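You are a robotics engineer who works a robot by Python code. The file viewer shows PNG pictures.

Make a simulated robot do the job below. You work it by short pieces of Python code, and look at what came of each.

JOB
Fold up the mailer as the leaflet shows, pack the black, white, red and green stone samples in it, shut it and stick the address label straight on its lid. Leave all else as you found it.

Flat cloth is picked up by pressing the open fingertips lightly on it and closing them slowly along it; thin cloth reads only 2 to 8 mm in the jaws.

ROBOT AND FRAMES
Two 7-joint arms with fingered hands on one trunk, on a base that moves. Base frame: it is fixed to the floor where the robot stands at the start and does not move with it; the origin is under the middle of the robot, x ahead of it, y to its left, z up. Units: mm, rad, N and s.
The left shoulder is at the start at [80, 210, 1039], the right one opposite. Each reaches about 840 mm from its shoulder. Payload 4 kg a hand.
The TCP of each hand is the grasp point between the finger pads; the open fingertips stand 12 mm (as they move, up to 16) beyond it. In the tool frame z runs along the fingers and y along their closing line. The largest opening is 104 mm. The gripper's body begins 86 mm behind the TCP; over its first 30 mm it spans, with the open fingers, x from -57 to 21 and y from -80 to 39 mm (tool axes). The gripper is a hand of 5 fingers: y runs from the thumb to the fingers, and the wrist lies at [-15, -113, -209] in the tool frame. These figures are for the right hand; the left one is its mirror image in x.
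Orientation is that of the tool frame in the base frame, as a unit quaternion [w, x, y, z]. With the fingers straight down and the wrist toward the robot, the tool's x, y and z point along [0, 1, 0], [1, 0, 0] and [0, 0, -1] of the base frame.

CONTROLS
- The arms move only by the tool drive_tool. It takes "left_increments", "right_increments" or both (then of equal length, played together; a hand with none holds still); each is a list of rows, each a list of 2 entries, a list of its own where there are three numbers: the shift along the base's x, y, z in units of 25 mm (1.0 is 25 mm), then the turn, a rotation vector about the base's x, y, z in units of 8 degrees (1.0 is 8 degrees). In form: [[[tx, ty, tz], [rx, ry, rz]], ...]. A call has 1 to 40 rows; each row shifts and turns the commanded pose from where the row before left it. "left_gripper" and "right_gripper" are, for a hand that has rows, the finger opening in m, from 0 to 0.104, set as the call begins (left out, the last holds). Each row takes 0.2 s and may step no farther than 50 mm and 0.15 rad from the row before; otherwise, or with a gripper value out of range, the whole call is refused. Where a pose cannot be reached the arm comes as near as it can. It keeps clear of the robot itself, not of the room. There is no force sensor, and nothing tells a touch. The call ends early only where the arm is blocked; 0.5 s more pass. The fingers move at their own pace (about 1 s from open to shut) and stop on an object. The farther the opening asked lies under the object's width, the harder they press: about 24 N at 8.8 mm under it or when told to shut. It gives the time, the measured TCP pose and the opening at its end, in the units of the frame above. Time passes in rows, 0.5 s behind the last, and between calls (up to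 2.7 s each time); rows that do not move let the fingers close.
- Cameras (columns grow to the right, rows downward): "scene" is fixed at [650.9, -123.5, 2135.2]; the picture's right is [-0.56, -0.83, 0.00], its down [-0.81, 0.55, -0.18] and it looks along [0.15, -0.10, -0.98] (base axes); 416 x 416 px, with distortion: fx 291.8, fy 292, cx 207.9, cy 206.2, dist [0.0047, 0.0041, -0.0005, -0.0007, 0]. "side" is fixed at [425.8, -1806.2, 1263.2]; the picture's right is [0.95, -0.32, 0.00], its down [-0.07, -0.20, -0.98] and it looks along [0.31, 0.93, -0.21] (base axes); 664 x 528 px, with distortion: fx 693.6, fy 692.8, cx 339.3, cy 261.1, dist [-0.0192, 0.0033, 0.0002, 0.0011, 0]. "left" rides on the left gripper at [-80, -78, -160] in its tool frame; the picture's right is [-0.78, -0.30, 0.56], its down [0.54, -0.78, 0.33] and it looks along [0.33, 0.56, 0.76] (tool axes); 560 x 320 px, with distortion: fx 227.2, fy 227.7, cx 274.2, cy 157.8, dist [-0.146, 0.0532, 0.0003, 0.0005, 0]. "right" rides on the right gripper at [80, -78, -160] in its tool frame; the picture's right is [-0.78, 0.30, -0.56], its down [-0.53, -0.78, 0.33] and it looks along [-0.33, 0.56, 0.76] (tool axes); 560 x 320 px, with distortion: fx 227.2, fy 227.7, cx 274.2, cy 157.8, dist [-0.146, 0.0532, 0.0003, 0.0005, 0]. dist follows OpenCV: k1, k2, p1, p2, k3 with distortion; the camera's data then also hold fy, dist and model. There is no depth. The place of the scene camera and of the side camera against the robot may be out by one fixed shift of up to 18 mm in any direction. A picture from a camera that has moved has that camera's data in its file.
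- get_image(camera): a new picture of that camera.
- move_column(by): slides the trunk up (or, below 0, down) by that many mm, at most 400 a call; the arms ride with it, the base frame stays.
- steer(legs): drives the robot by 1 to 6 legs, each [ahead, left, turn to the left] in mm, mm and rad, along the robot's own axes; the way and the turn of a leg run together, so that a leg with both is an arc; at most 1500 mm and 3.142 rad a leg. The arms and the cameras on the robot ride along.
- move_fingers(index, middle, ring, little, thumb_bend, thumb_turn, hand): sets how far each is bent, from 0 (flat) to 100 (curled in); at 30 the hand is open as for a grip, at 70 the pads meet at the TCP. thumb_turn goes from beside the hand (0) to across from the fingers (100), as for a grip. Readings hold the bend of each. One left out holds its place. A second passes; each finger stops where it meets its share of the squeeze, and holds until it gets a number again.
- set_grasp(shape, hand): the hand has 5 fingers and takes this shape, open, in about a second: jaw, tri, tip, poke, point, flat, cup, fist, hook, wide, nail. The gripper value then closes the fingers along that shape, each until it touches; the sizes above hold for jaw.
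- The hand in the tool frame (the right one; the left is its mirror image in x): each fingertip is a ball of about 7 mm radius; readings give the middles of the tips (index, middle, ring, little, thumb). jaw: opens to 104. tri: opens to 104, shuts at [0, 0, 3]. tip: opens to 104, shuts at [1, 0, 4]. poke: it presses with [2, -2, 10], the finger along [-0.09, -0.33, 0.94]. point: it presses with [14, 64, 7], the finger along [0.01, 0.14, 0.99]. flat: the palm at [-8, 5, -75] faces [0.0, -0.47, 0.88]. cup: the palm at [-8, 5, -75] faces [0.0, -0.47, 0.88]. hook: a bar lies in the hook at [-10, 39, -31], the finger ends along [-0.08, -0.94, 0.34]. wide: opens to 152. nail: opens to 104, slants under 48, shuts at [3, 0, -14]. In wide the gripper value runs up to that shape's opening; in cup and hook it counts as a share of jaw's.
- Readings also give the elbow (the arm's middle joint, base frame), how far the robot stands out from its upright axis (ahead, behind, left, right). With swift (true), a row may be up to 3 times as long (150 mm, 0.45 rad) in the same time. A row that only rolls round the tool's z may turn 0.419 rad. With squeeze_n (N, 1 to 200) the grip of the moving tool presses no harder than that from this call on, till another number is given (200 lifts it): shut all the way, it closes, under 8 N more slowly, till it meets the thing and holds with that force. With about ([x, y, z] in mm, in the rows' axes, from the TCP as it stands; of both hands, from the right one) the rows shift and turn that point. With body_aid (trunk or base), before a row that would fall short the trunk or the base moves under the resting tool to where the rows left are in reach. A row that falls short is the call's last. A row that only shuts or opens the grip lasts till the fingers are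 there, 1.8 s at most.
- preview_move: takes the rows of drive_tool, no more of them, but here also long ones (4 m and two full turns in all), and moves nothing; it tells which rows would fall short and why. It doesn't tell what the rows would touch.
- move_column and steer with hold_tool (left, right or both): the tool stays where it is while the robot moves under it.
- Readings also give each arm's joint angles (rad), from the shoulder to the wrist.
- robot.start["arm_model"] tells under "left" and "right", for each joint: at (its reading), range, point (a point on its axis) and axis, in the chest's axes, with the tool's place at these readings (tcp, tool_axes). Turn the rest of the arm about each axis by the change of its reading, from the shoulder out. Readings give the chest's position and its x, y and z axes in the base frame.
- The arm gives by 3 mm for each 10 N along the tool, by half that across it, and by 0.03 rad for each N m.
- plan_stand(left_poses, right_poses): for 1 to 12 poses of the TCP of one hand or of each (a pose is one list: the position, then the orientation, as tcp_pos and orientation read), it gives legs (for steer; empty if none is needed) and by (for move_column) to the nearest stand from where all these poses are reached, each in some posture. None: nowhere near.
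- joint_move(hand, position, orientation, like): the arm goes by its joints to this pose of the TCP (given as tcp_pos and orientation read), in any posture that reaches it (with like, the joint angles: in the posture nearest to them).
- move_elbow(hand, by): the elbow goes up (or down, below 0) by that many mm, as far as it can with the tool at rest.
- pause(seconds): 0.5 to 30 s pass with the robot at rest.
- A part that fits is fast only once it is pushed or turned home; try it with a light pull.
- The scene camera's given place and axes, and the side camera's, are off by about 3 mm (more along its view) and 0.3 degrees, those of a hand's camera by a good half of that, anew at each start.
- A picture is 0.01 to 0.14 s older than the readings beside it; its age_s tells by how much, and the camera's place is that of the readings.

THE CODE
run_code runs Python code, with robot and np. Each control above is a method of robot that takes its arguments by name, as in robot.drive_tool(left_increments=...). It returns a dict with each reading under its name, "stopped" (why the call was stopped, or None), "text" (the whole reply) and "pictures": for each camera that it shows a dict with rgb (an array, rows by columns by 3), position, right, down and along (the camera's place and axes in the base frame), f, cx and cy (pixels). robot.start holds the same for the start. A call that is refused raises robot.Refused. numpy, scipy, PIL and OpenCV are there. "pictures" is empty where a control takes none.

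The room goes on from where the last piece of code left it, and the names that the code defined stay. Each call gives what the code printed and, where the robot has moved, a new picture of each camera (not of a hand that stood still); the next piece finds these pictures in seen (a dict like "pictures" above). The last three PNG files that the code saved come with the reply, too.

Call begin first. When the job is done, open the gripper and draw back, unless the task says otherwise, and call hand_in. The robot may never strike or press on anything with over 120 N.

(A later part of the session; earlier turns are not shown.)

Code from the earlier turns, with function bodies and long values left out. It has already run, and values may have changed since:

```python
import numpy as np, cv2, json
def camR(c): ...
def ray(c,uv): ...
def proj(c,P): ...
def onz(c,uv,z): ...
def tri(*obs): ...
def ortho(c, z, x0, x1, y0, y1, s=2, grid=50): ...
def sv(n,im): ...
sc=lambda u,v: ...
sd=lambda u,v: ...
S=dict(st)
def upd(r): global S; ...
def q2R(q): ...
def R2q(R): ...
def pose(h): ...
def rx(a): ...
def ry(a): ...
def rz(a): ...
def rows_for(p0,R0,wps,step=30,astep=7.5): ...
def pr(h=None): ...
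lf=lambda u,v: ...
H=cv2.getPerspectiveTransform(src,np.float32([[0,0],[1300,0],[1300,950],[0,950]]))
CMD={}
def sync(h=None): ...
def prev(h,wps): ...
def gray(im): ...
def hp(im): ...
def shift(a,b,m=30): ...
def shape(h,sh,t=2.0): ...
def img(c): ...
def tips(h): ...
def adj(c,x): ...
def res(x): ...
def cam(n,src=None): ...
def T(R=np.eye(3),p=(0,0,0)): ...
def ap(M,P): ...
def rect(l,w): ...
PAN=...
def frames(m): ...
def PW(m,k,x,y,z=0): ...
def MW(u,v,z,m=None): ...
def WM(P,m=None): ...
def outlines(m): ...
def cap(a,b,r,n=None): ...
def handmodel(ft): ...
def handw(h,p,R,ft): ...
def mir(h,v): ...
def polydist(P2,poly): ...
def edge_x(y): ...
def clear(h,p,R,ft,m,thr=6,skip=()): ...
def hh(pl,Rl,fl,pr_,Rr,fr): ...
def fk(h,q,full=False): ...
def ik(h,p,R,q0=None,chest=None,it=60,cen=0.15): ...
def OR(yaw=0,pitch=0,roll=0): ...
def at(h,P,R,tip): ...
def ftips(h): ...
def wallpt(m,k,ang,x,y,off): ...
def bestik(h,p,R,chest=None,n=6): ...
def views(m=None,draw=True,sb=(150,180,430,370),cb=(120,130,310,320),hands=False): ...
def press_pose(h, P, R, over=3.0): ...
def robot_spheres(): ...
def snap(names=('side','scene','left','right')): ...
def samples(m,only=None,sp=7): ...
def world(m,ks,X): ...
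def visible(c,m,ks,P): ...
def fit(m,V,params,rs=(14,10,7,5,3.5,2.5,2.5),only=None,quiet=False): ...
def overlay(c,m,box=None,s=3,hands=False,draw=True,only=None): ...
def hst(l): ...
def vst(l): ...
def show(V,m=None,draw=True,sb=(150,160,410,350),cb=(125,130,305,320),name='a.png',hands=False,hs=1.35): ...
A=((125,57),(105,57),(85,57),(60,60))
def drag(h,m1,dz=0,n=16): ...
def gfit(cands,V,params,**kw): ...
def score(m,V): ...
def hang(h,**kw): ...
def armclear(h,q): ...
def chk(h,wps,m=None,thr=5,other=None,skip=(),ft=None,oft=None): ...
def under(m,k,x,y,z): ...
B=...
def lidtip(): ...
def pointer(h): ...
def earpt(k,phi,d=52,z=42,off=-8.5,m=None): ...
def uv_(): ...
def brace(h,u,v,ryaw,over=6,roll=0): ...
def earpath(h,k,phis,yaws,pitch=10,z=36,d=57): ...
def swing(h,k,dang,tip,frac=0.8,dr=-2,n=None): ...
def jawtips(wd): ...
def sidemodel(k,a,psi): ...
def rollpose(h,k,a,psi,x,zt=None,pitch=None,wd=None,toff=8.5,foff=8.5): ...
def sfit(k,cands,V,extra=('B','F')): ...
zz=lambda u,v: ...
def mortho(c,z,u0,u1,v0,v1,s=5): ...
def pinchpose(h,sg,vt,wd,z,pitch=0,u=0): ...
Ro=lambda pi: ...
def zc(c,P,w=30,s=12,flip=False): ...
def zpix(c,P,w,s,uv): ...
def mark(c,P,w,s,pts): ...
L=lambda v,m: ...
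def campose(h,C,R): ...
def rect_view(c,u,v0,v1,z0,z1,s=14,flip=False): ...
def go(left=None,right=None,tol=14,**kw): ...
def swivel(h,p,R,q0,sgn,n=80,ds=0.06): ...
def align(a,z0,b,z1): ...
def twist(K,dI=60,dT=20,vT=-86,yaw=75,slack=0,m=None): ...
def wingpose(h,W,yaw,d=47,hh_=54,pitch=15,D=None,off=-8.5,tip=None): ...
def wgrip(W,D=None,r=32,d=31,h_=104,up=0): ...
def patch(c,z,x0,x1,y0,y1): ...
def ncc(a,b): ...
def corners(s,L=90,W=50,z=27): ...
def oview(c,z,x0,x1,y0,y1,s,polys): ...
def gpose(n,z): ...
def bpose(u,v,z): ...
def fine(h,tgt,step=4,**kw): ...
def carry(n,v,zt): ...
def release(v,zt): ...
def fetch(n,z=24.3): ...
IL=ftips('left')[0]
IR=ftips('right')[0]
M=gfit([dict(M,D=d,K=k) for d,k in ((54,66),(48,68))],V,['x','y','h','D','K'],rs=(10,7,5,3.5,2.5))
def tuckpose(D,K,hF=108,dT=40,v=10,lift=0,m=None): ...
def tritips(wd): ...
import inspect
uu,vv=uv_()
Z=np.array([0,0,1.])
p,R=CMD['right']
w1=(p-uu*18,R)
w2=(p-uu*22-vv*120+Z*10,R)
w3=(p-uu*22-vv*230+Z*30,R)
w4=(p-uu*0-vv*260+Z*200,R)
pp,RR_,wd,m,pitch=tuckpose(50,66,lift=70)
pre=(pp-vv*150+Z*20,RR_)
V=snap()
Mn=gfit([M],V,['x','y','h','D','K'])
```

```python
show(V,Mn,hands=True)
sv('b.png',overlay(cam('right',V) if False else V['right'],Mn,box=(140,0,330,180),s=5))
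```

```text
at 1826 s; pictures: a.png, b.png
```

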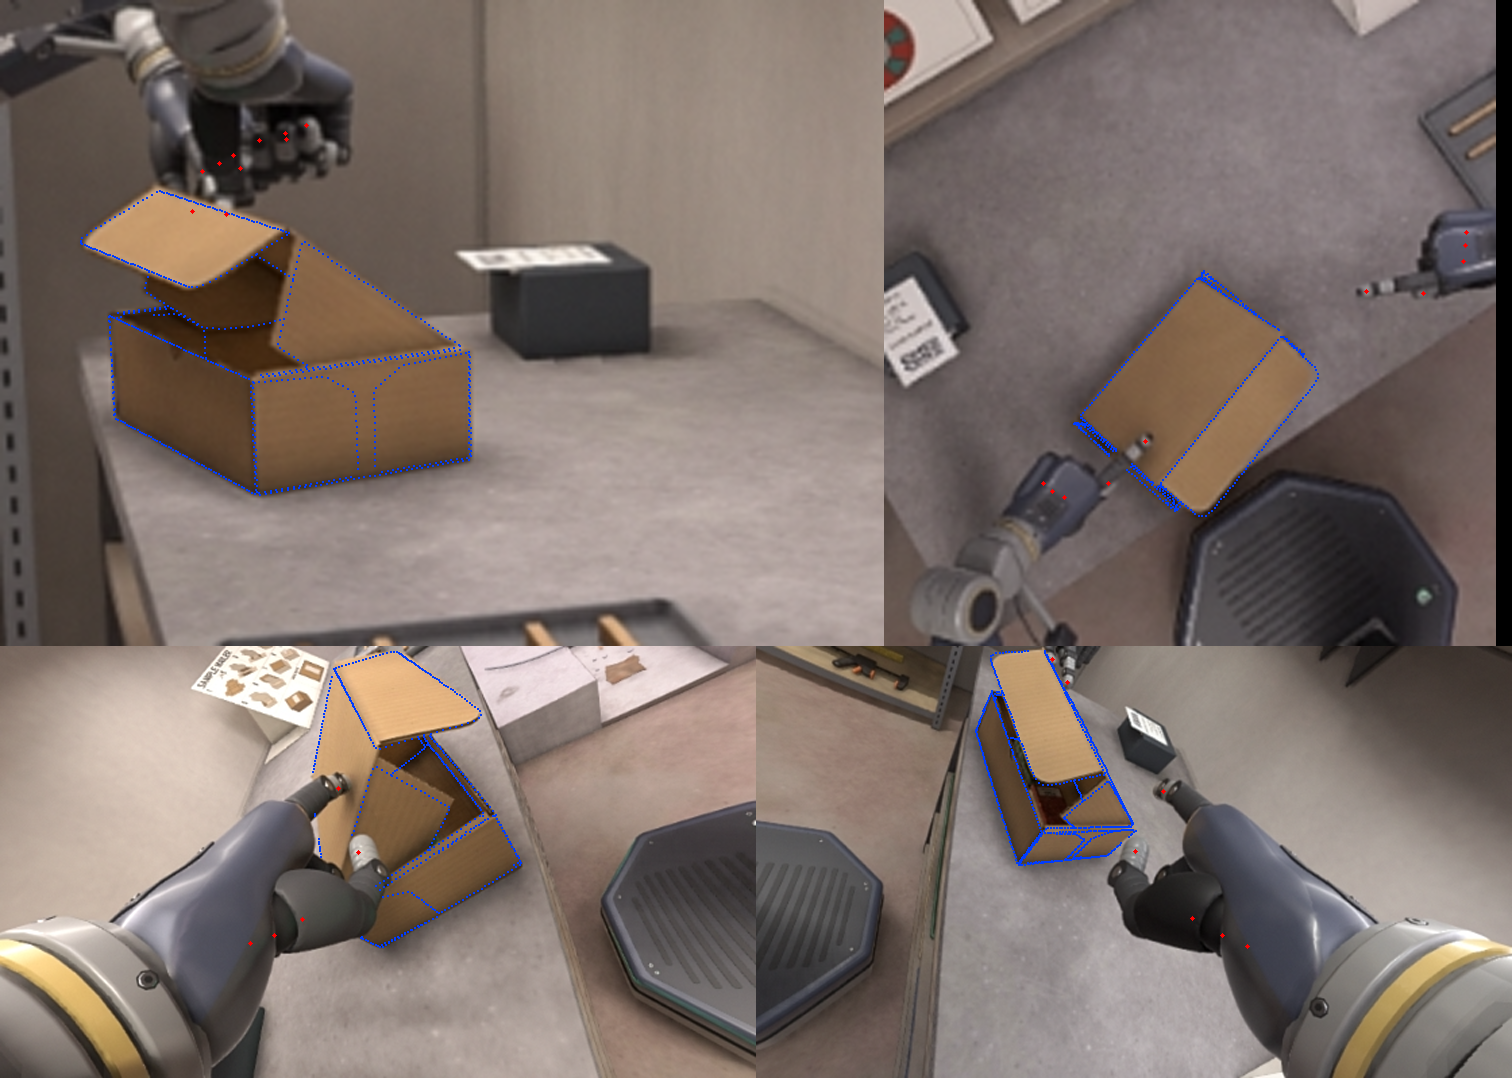

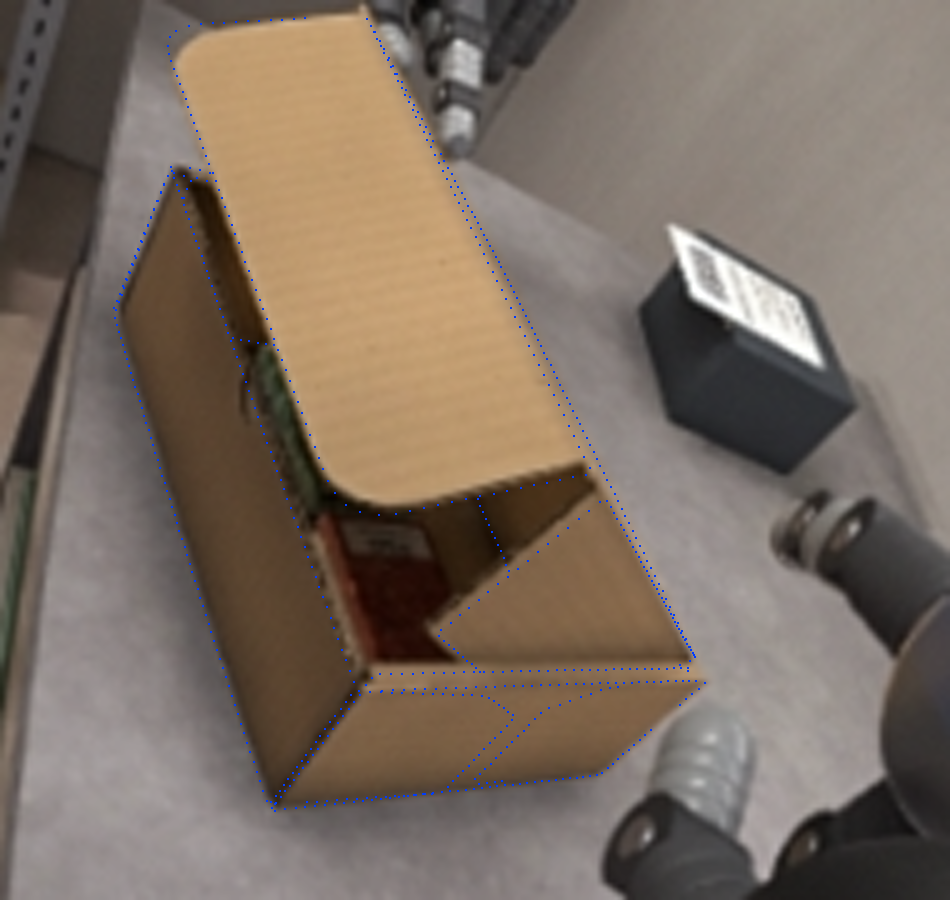

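```python
M=Mn; uu,vv=uv_()
ft=shape('right','tri',3.0)
print(np.round(ftips('right'),1), S['right_grip_width'])
pp,RR_,wd,m,pitch=tuckpose(54,61,lift=60)
print(wd,pitch)
pre=(pp-vv*150+Z*20,RR_)
print(prev('right',[pre,(pp,RR_)]))
print(chk('right',[pre,(pp,RR_),tuckpose(54,61)[:2]],M,ft=tritips(72)))
```

```text
[[  8.8  58.5   2.6]
 [ -8.   58.8   3.8]
 [-25.2  -7.5 -55.5]
 [-35.6  -7.6 -61.6]
 [ -0.4 -58.9   1.4]] 95.9
68.61407922866975 -8.077358422986526
every row is in reach
right fingertips at the last pose, as now bent (base frame): [[707.0, -166.0, 1059.0], [711.0, -183.0, 1058.0], [661.0, -214.0, 1125.0], [664.0, -225.0, 1132.0], [597.0, -206.0, 1076.0]]
0 [ 693. -334. 1090.] ik 0.0 0.36 arm 314 hh 214 {}
1 [ 652. -190. 1070.] ik 0.0 0.39 arm 317 hh 72 {}
2 [ 652. -190. 1010.] ik 0.0 0.51 arm 282 hh 49 {'D:index': 1.9, 'D:middle': 1.9, 'K:thumb': 3.0}
None
at 1831 s; pictures: scene, right, side
```

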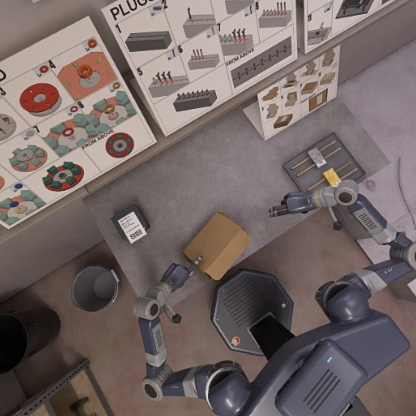

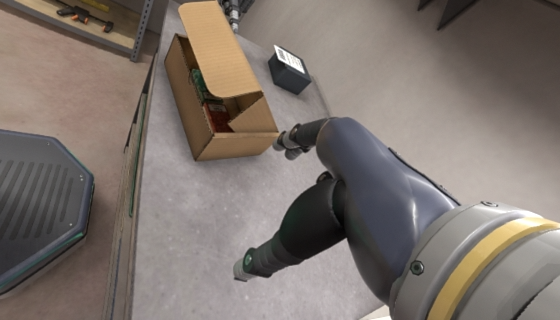

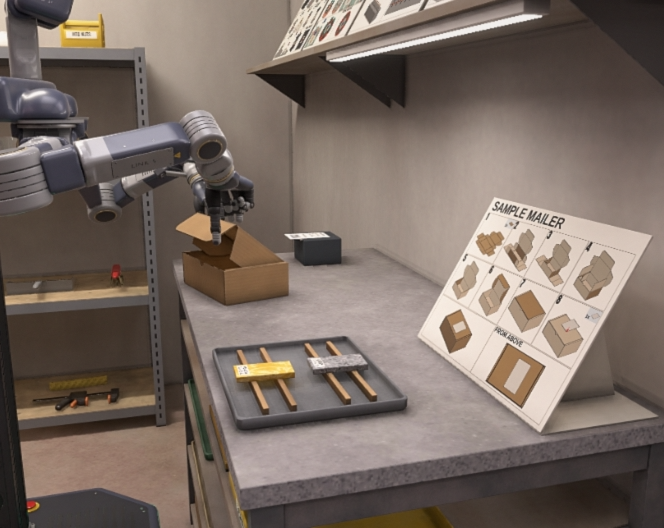

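```python
go(right=[pre],step=25,right_gripper=0.070)
go(right=[(pp,RR_)],step=20)
t=tuckpose(54,61,lift=8)
print(fine('right',t[:2],step=8))
print(np.round(ftips('right'),1),S['right_grip_width'])
print([np.round(WM(t_)) for t_ in tips('right')])
V=snap(); show(V,M,hands=True)
```

```text
right err [ 1.8 -0.6  0.3] 0.1
right err [ 1.4  0.5 -0.5] 0.4
right err [2.2 0.3 0.6] 0.2
right err [ 2.4  1.  -0.8] 0.2
[ 0.7  0.8 -1.3]
[[  8.5  42.6   3.8]
 [ -7.2  42.1   4.4]
 [-25.2  -7.5 -55.5]
 [-35.6  -7.6 -61.6]
 [ -0.2 -42.6   3.2]] 69.5
[array([  1.,  19., 155.]), array([  0.,   3., 155.]), array([-40., -15., 221.]), array([-40., -25., 227.]), array([-84.,  10., 168.])]
at 1841 s; pictures: scene, right, left, side, a.png
```

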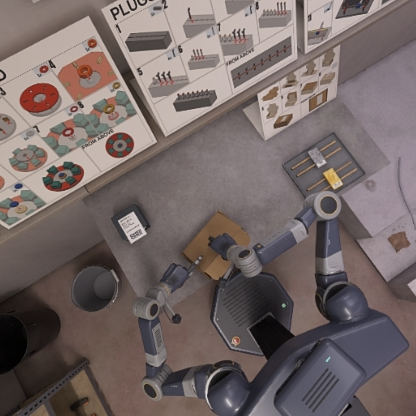

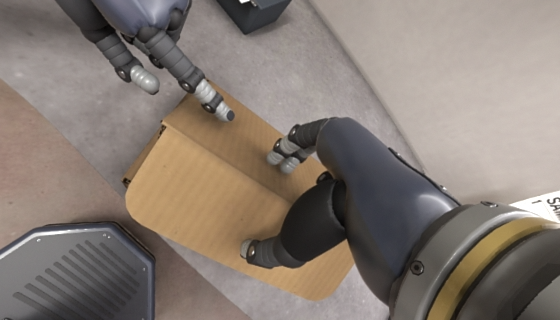

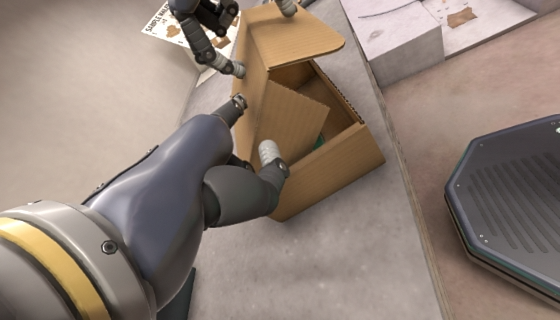

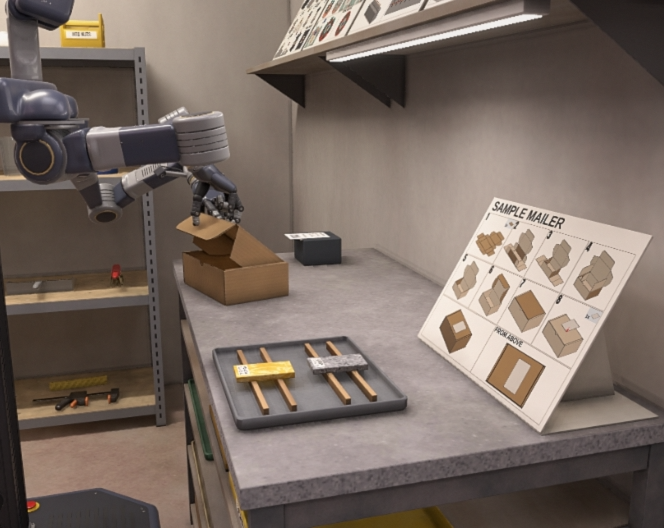

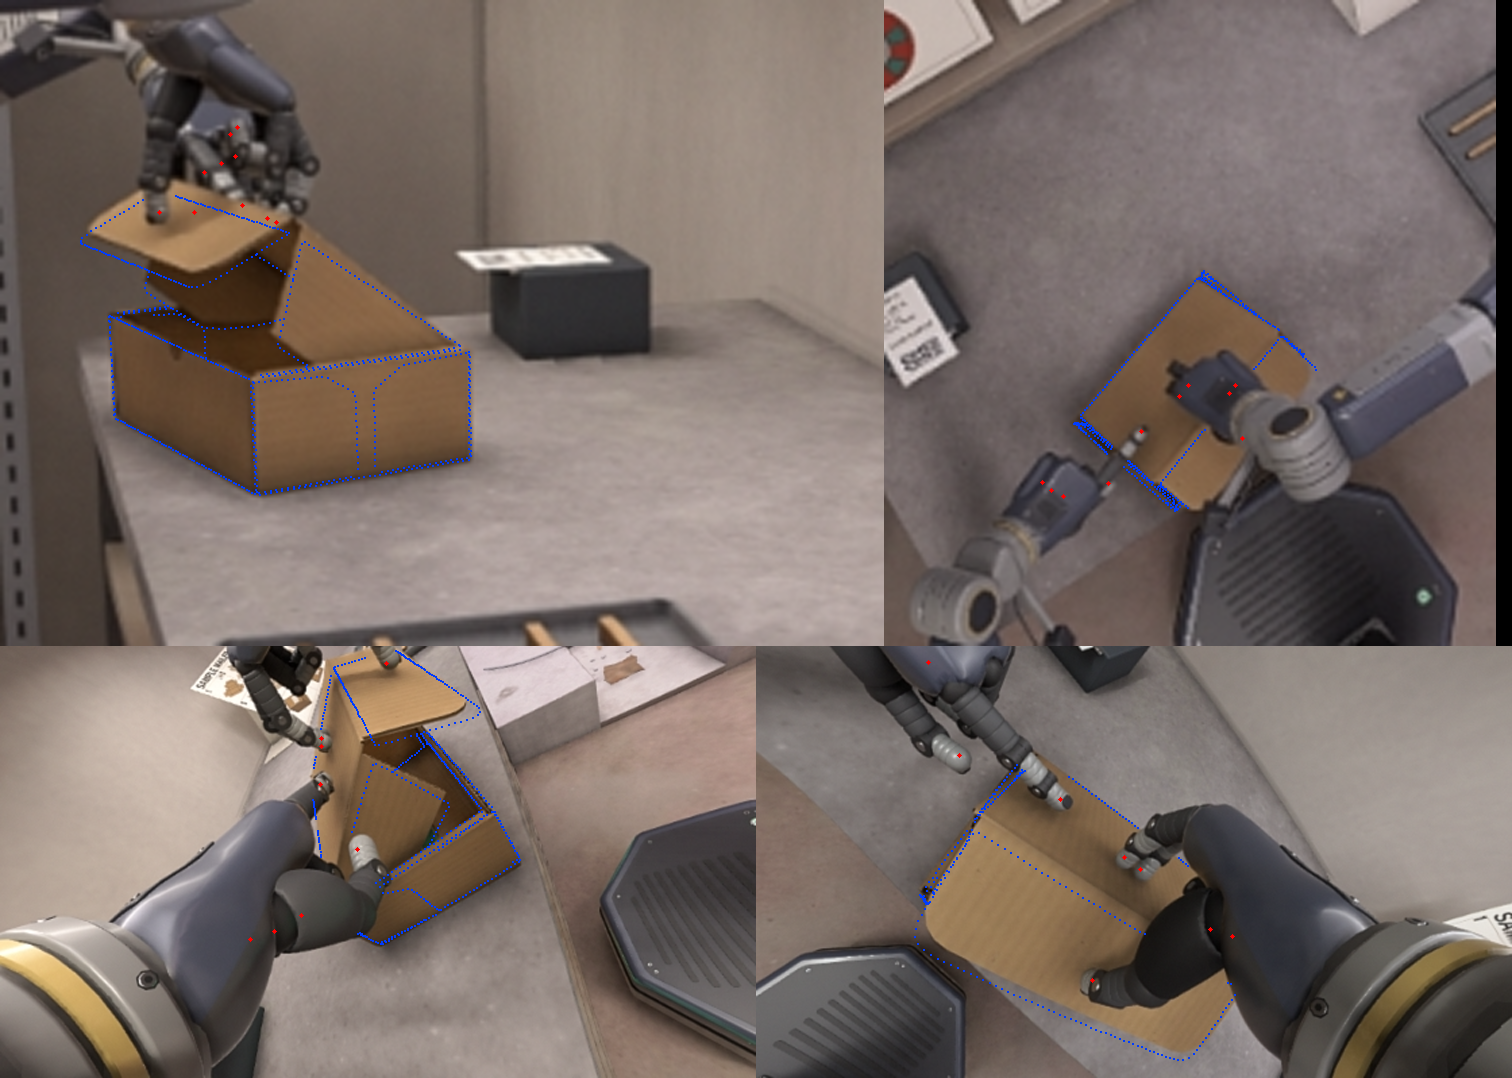

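```python
Mn=gfit([dict(M,D=50,K=62)],V,['x','y','h','D','K'])
print(S['left_bend'],np.round(ftips('left'),1)[0],[np.round(WM(t_)) for t_ in tips('left')][0])
M=Mn; uu,vv=uv_()
t=tuckpose(55,66)
print(t[2],t[4])
go(right=[t[:2]],step=3,right_gripper=t[2]/1000,hold=3)
print([np.round(WM(t_)) for t_ in tips('right')])
V=snap(); Mn=gfit([dict(M,D=55,K=66)],V,['x','y','h','D','K']); show(V,Mn,hands=True)
```

```text
best 0.839 {'x': 694.9, 'y': -187.3, 'h': 15.7, 'D': 50.7, 'K': 64.0}
[0.0, 100.0, 100.0, 100.0, 98.0, 87.0] [  7.1  99.6 -28.7] [  8.  77. 157.]
67.30925725531847 -4.749062453104758
[array([ -4.,  19., 147.]), array([ -4.,  -0., 147.]), array([-47., -16., 211.]), array([-46., -28., 217.]), array([-86.,  10., 156.])]
best 0.827 {'x': 695.0, 'y': -187.3, 'h': 15.8, 'D': 55.2, 'K': 65.3}
at 1843 s; pictures: scene, right, left, side, a.png
```

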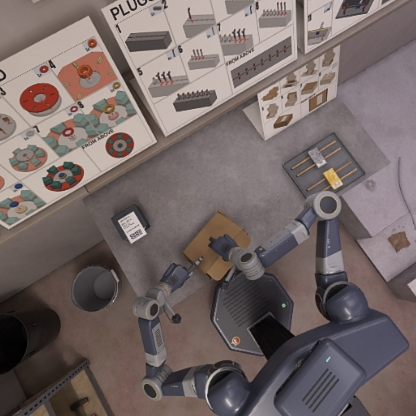

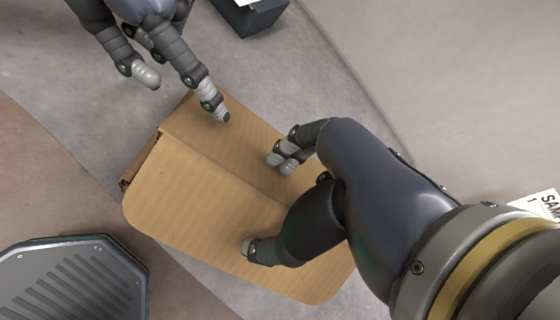

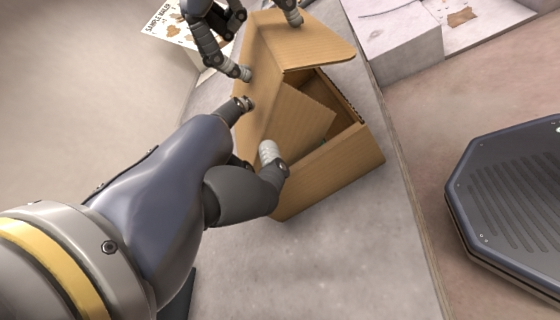

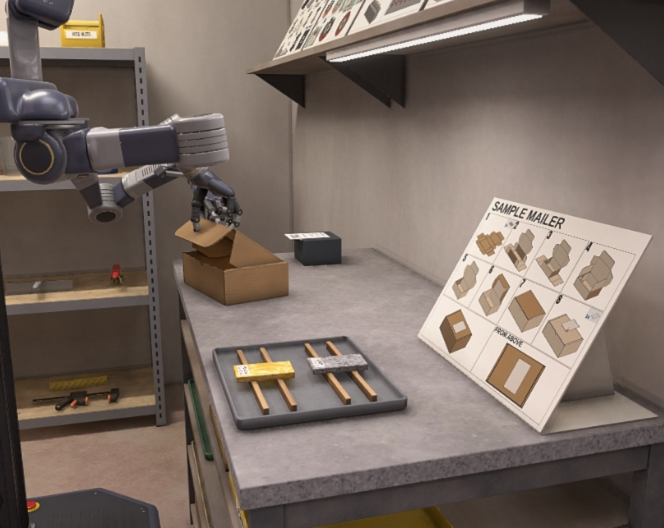

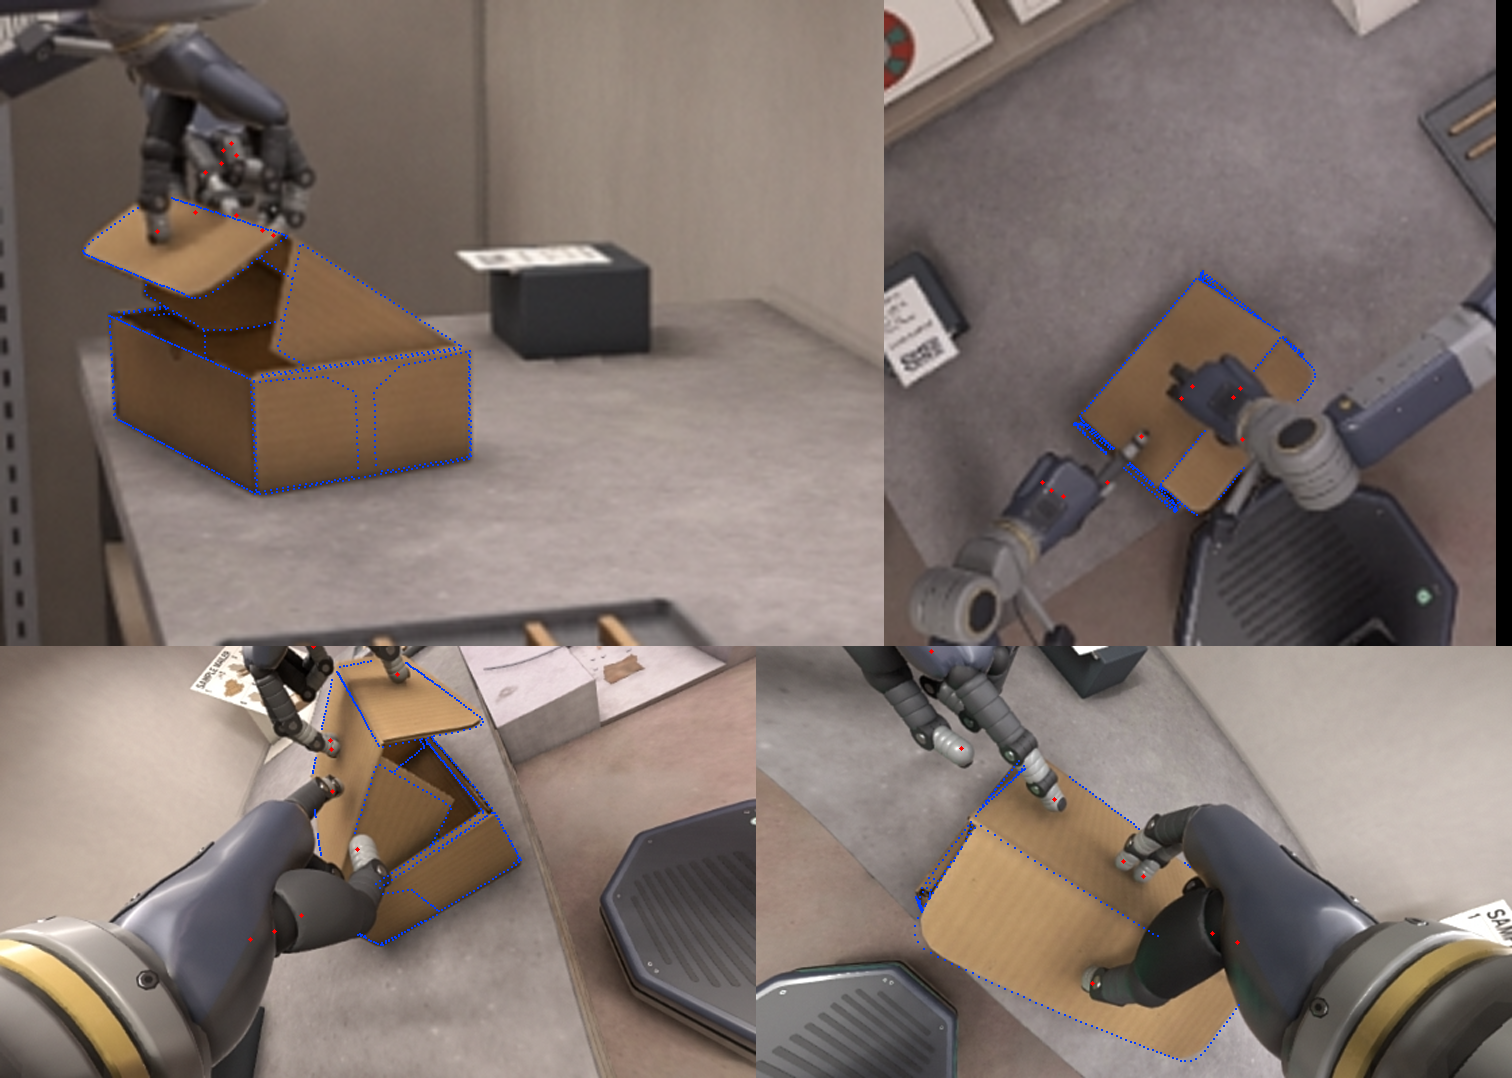

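```python
M=Mn; uu,vv=uv_()
print(IL,IR, np.round(ftips('left'),1))
p,R=CMD['left']
Rb_=OR(M['h']-102,-5)
print(np.round(Rb_,2), np.round(R,2))
l1=(p+uu*30+Z*15,R)
l2=at('left',MW(115,60,150),OR(M['h']-98,5),IL)
l3=at('left',MW(108,35,45),Rb_,IL)
l4=at('left',MW(90,30,42),Rb_,IL)
print(prev('left',[l1,l2,l3,l4]))
chk('left',[l1,l2,l3,l4],M,thr=12)
```

```text
[ 11.   93.9 -21.5] [ 10.2  94.5 -21.7] [[ 10.6  93.9 -21.7]
 [ -9.6  -7.2 -56.9]
 [-24.6  -9.9 -62.3]
 [-37.   -9.1 -67.4]
 [ 16.7  30.1 -27. ]]
[[ 1.   0.1 -0. ]
 [ 0.1 -1.   0.1]
 [ 0.  -0.1 -1. ]] [[ 1.   0.2  0. ]
 [ 0.2 -0.9 -0.2]
 [ 0.   0.2 -1. ]]
every row is in reach
left fingertips at the last pose, as now bent (base frame): [[775.0, -134.0, 894.0], [789.0, -35.0, 938.0], [804.0, -33.0, 944.0], [816.0, -31.0, 948.0], [765.0, -71.0, 905.0]]
0 [692. -12. 976.] ik 0.0 0.62 arm 188 hh 53 {}
1 [788.  -6. 971.] ik 0.0 0.56 arm 190 hh 102 {}
2 [794. -28. 883.] ik 0.0 0.64 arm 169 hh 123 {}
3 [778. -38. 880.] ik 0.0 0.65 arm 164 hh 109 {'B:index_p': 7.9, 'B:index_m': 3.6, 'B:index': 2.1, 'B:thumb': 8.2, 'D:index_p': 7.9, 'D:index_m': 7.8}
at 1843 s; pictures: scene, side
```

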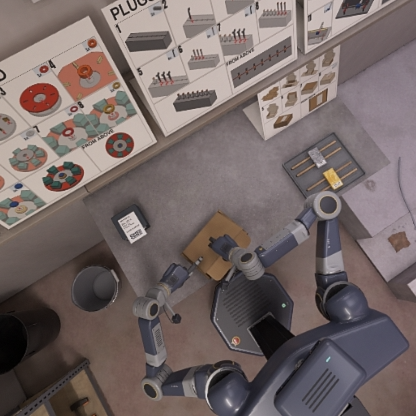

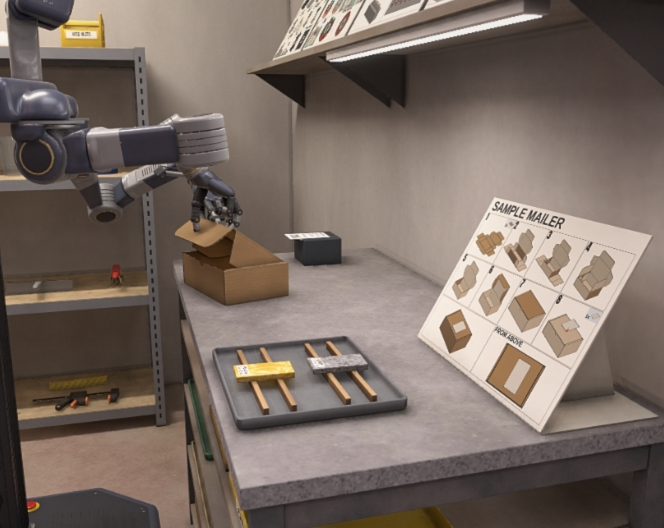

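```python
go(left=[l1],step=10)
go(left=[l2,l3],step=20)
print(fine('left',l4,step=4))
print([np.round(WM(t_)) for t_ in tips('left')][0])
for DK in [(54,74),(54,82),(54,90)]:
    t=tuckpose(*DK); go(right=[t[:2]],step=3,astep=2,right_gripper=t[2]/1000,hold=2,squeeze_n=30)
    print(DK,round(t[2],1),S['right_grip_width'],[np.round(WM(t_)) for t_ in tips('right')[[0,1,4]]])
V=snap(); Mn=gfit([dict(M,D=55,K=85),dict(M,D=55,K=75)],V,['x','y','h','D','K']); show(V,Mn,hands=True)
```

```text
left err [3.3 0.7 1.7] 0.3
left err [ 1.7 -0.4  0.9] 0.4
left err [1.1 0.6 1.5] 0.5
left err [0.6 0.6 1.4] 0.5
[-0.2  0.1  0.1]
[90. 30. 43.]
(54, 74) 64.9 68.0 [array([ -0.,  18., 147.]), array([ -0.,   0., 148.]), array([-80.,  10., 151.])]
(54, 82) 62.1 59.7 [array([ -5.,  18., 150.]), array([ -5.,  -0., 149.]), array([-78.,   9., 148.])]
right err [-1.4 -0.5 -0.3] 0.5
(54, 90) 59.0 60.7 [array([ -4.,  19., 149.]), array([ -4.,   1., 148.]), array([-78.,   9., 143.])]
best 0.824 {'x': 695.0, 'y': -187.2, 'h': 15.8, 'D': 55.8, 'K': 85.0}
at 1852 s; pictures: scene, right, left, side, a.png
```

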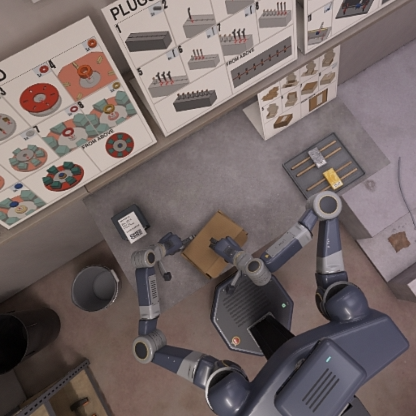

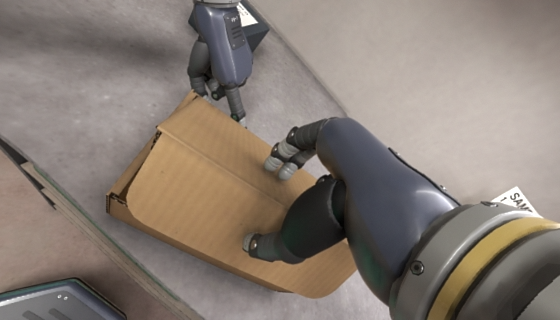

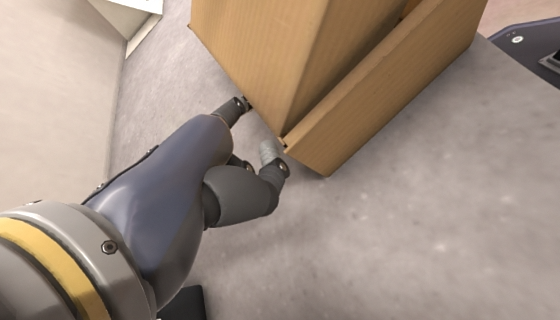

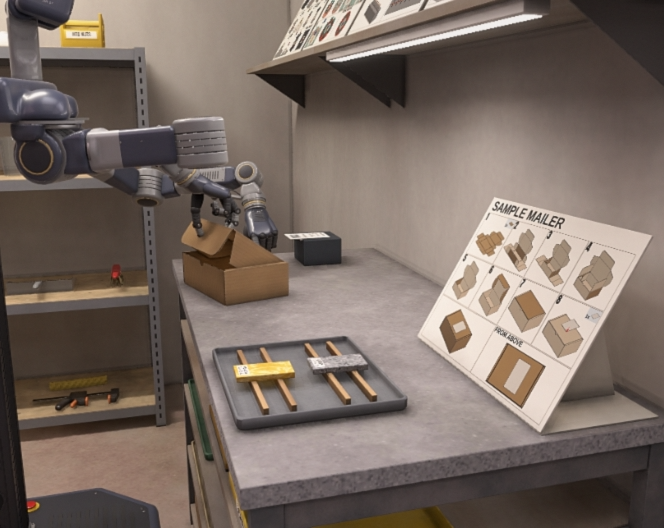

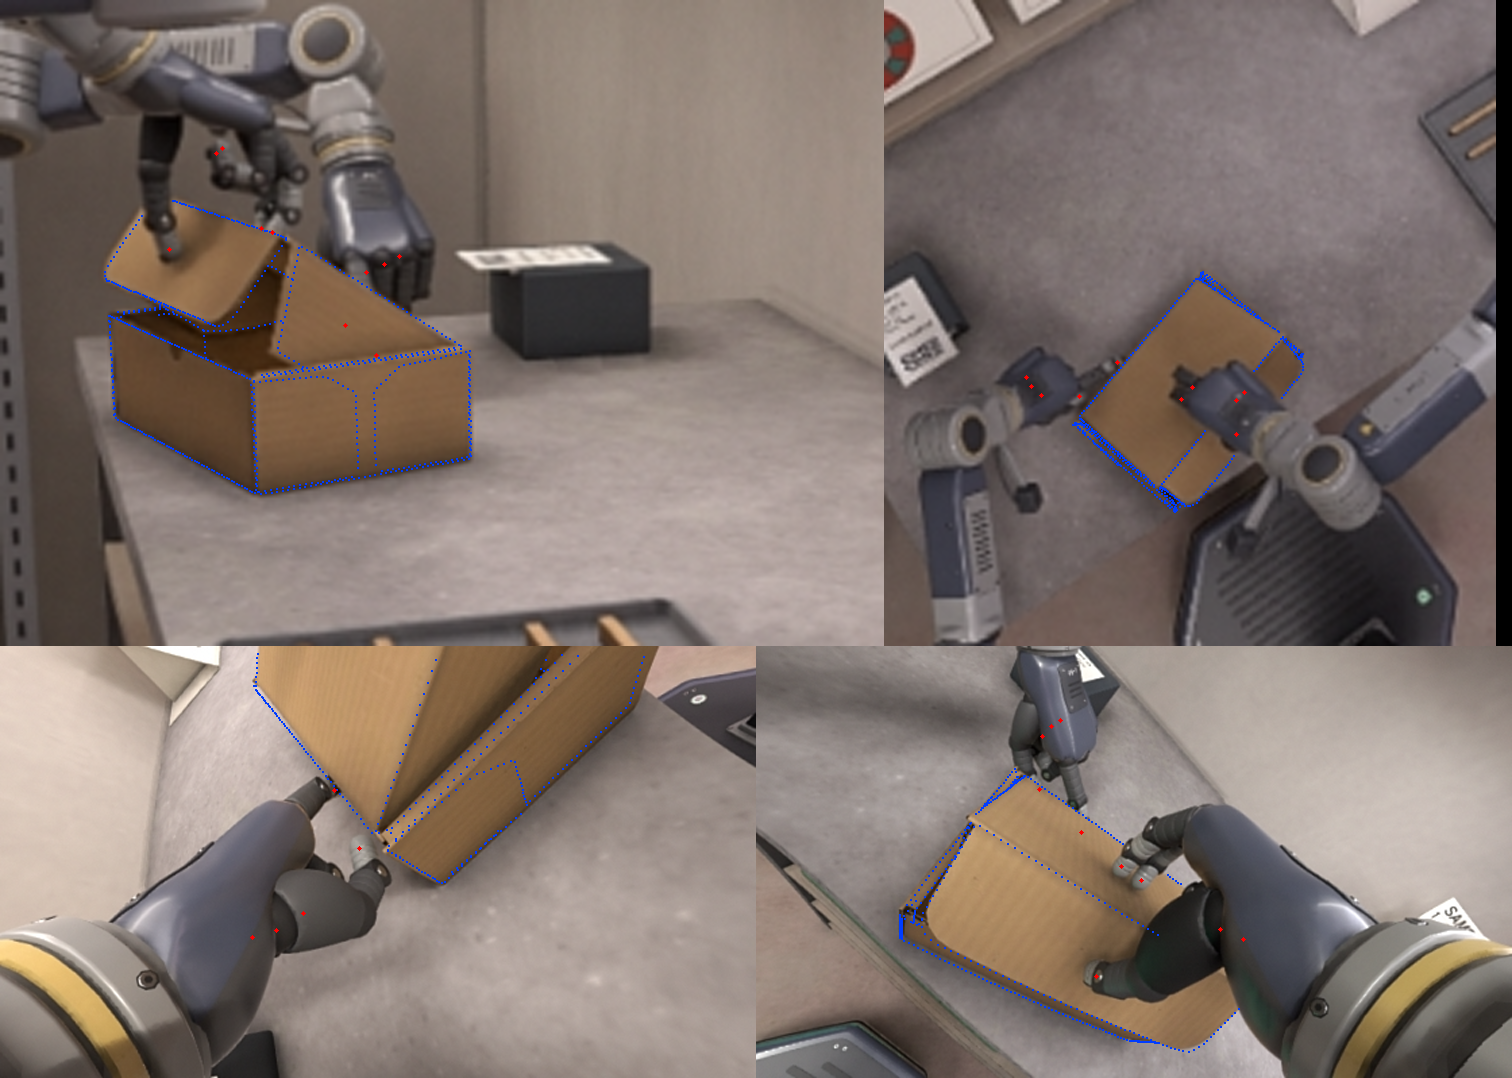

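```python
M=Mn
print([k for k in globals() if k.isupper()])
try: print(G)
except Exception as e: print(e)
for DK in [(55,98),(56,107)]:
    t=tuckpose(*DK); go(right=[t[:2]],step=2,astep=1.5,right_gripper=t[2]/1000,hold=3,squeeze_n=30)
    print(DK,round(t[2],1),S['right_grip_width'],[np.round(WM(t_)) for t_ in tips('right')[[0,1,4]]])
V=snap(); Mn=gfit([dict(M,D=57,K=100),dict(M,D=57,K=92)],V,['x','y','h','D','K']); show(V,Mn,hands=True)
```

```text
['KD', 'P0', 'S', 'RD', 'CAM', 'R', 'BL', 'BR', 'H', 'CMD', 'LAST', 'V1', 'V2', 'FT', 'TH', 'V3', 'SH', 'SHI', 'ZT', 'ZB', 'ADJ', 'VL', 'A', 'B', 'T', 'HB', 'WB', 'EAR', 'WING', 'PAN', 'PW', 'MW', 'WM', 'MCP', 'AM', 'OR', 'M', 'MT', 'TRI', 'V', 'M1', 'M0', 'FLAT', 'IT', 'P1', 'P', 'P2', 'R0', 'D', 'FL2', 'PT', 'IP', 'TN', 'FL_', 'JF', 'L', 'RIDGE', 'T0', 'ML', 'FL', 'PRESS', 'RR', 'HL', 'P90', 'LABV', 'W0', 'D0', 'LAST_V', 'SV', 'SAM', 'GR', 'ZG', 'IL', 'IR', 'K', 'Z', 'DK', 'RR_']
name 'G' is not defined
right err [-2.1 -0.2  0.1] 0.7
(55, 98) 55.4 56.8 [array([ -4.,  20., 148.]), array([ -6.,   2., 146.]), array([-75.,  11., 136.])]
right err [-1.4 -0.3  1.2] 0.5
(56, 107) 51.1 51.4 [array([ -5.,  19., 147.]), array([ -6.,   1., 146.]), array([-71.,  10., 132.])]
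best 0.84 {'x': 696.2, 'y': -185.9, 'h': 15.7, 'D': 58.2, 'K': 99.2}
at 1856 s; pictures: scene, right, side, a.png
```

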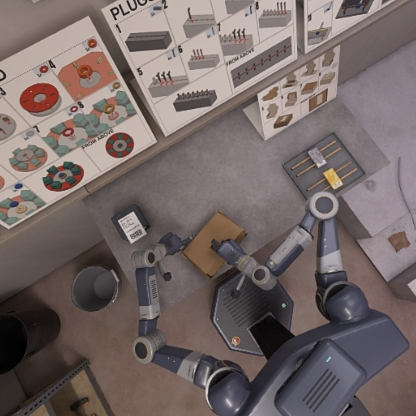

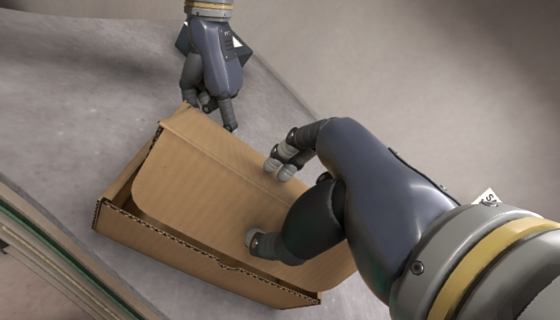

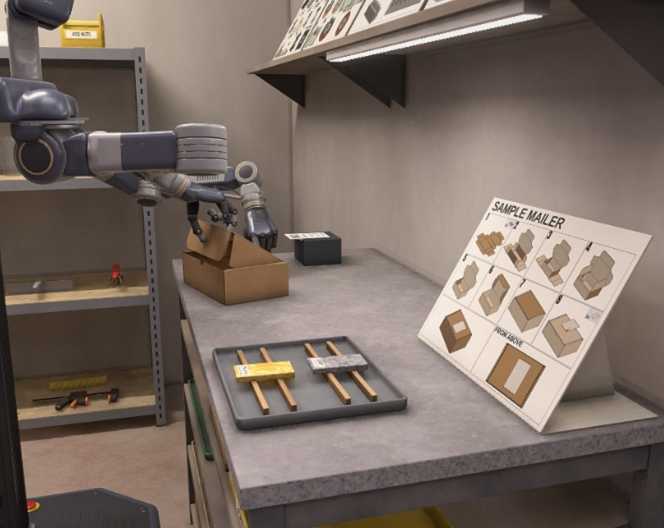

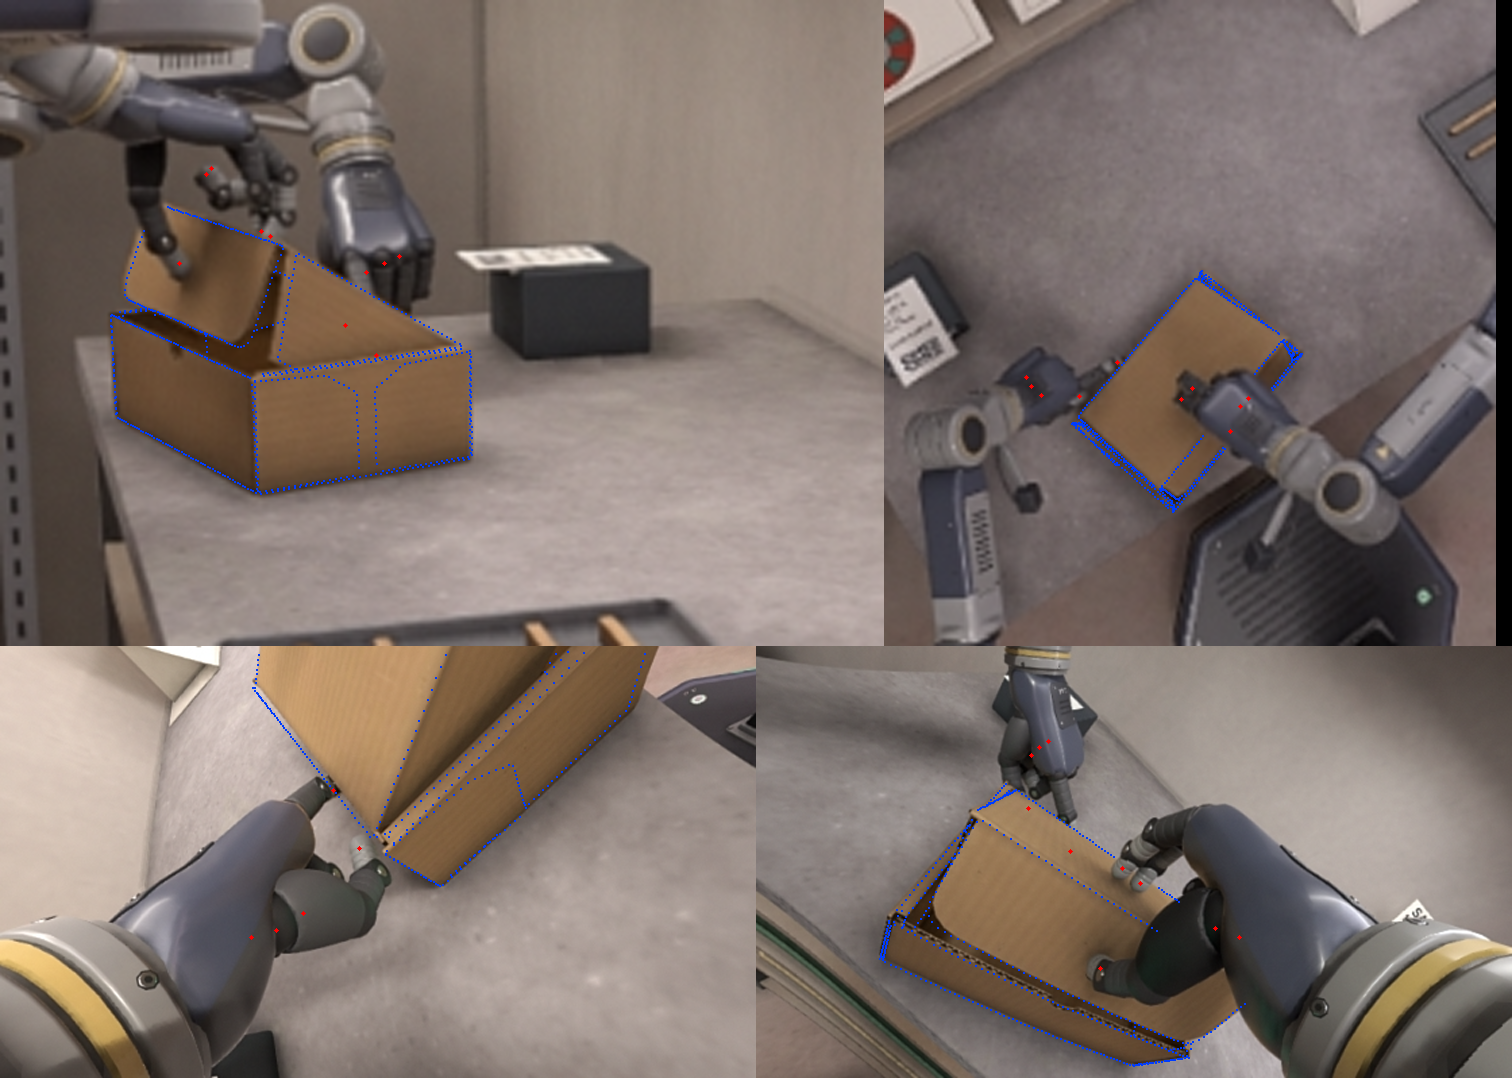

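```python
M=Mn; uu,vv=uv_()
print(A,B,T,H,PAN['K'])
for D_ in (58,62,66,70,74):
    m=dict(M,D=D_,K=99); print(D_,[np.round(WM(PW(m,'K',d_,0,0)),1) for d_ in (0,60,66,70)])
t=tuckpose(61,108); go(right=[t[:2]],step=2,astep=1.0,hold=3)
print([np.round(WM(t_)) for t_ in tips('right')[[0,1,4]]])
V=snap(); Mn=gfit([dict(M,D=63,K=100)],V,['x','y','h','D','K']); show(V,Mn,hands=True)
sv('b.png',overlay(V['right'],Mn,box=(70,80,370,320),s=4,draw=False))
```

```text
((125, 57), (105, 57), (85, 57), (60, 60)) 118 <function T at 0x7f130b1f8860> [[  -23.7   -12.9 14257.1]
 [    3.3   -13.6  1049.7]
 [   -0.     -0.      1. ]] ('D', (153.5, 0), 0, [(0, -108), (60, -108), (69, -104), (72, -95), (72, 95), (69, 104), (60, 108), (0, 108)])
58 [array([-49.2,   0. , 160.1]), array([-73.,   0., 105.]), array([-75.4,   0. ,  99.5]), array([-77. ,   0. ,  95.8])]
62 [array([-54.6,   0. , 150.9]), array([-74.5,   0. ,  94.3]), array([-76.5,   0. ,  88.6]), array([-77.8,   0. ,  84.8])]
66 [array([-59.4,   0. , 141.3]), array([-75.3,   0. ,  83.4]), array([-76.9,   0. ,  77.6]), array([-77.9,   0. ,  73.8])]
70 [array([-63.5,   0. , 131.4]), array([-75.3,   0. ,  72.5]), array([-76.4,   0. ,  66.6]), array([-77.2,   0. ,  62.7])]
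74 [array([-66.8,  -0. , 121.2]), array([-74.5,   0. ,  61.7]), array([-75.3,  -0. ,  55.7]), array([-75.8,  -0. ,  51.8])]
[array([-10.,  19., 138.]), array([-11.,   1., 137.]), array([-73.,  10., 115.])]
best 0.828 {'x': 698.7, 'y': -184.7, 'h': 15.3, 'D': 63.5, 'K': 99.3}
at 1858 s; pictures: scene, right, side, a.png, b.png
```

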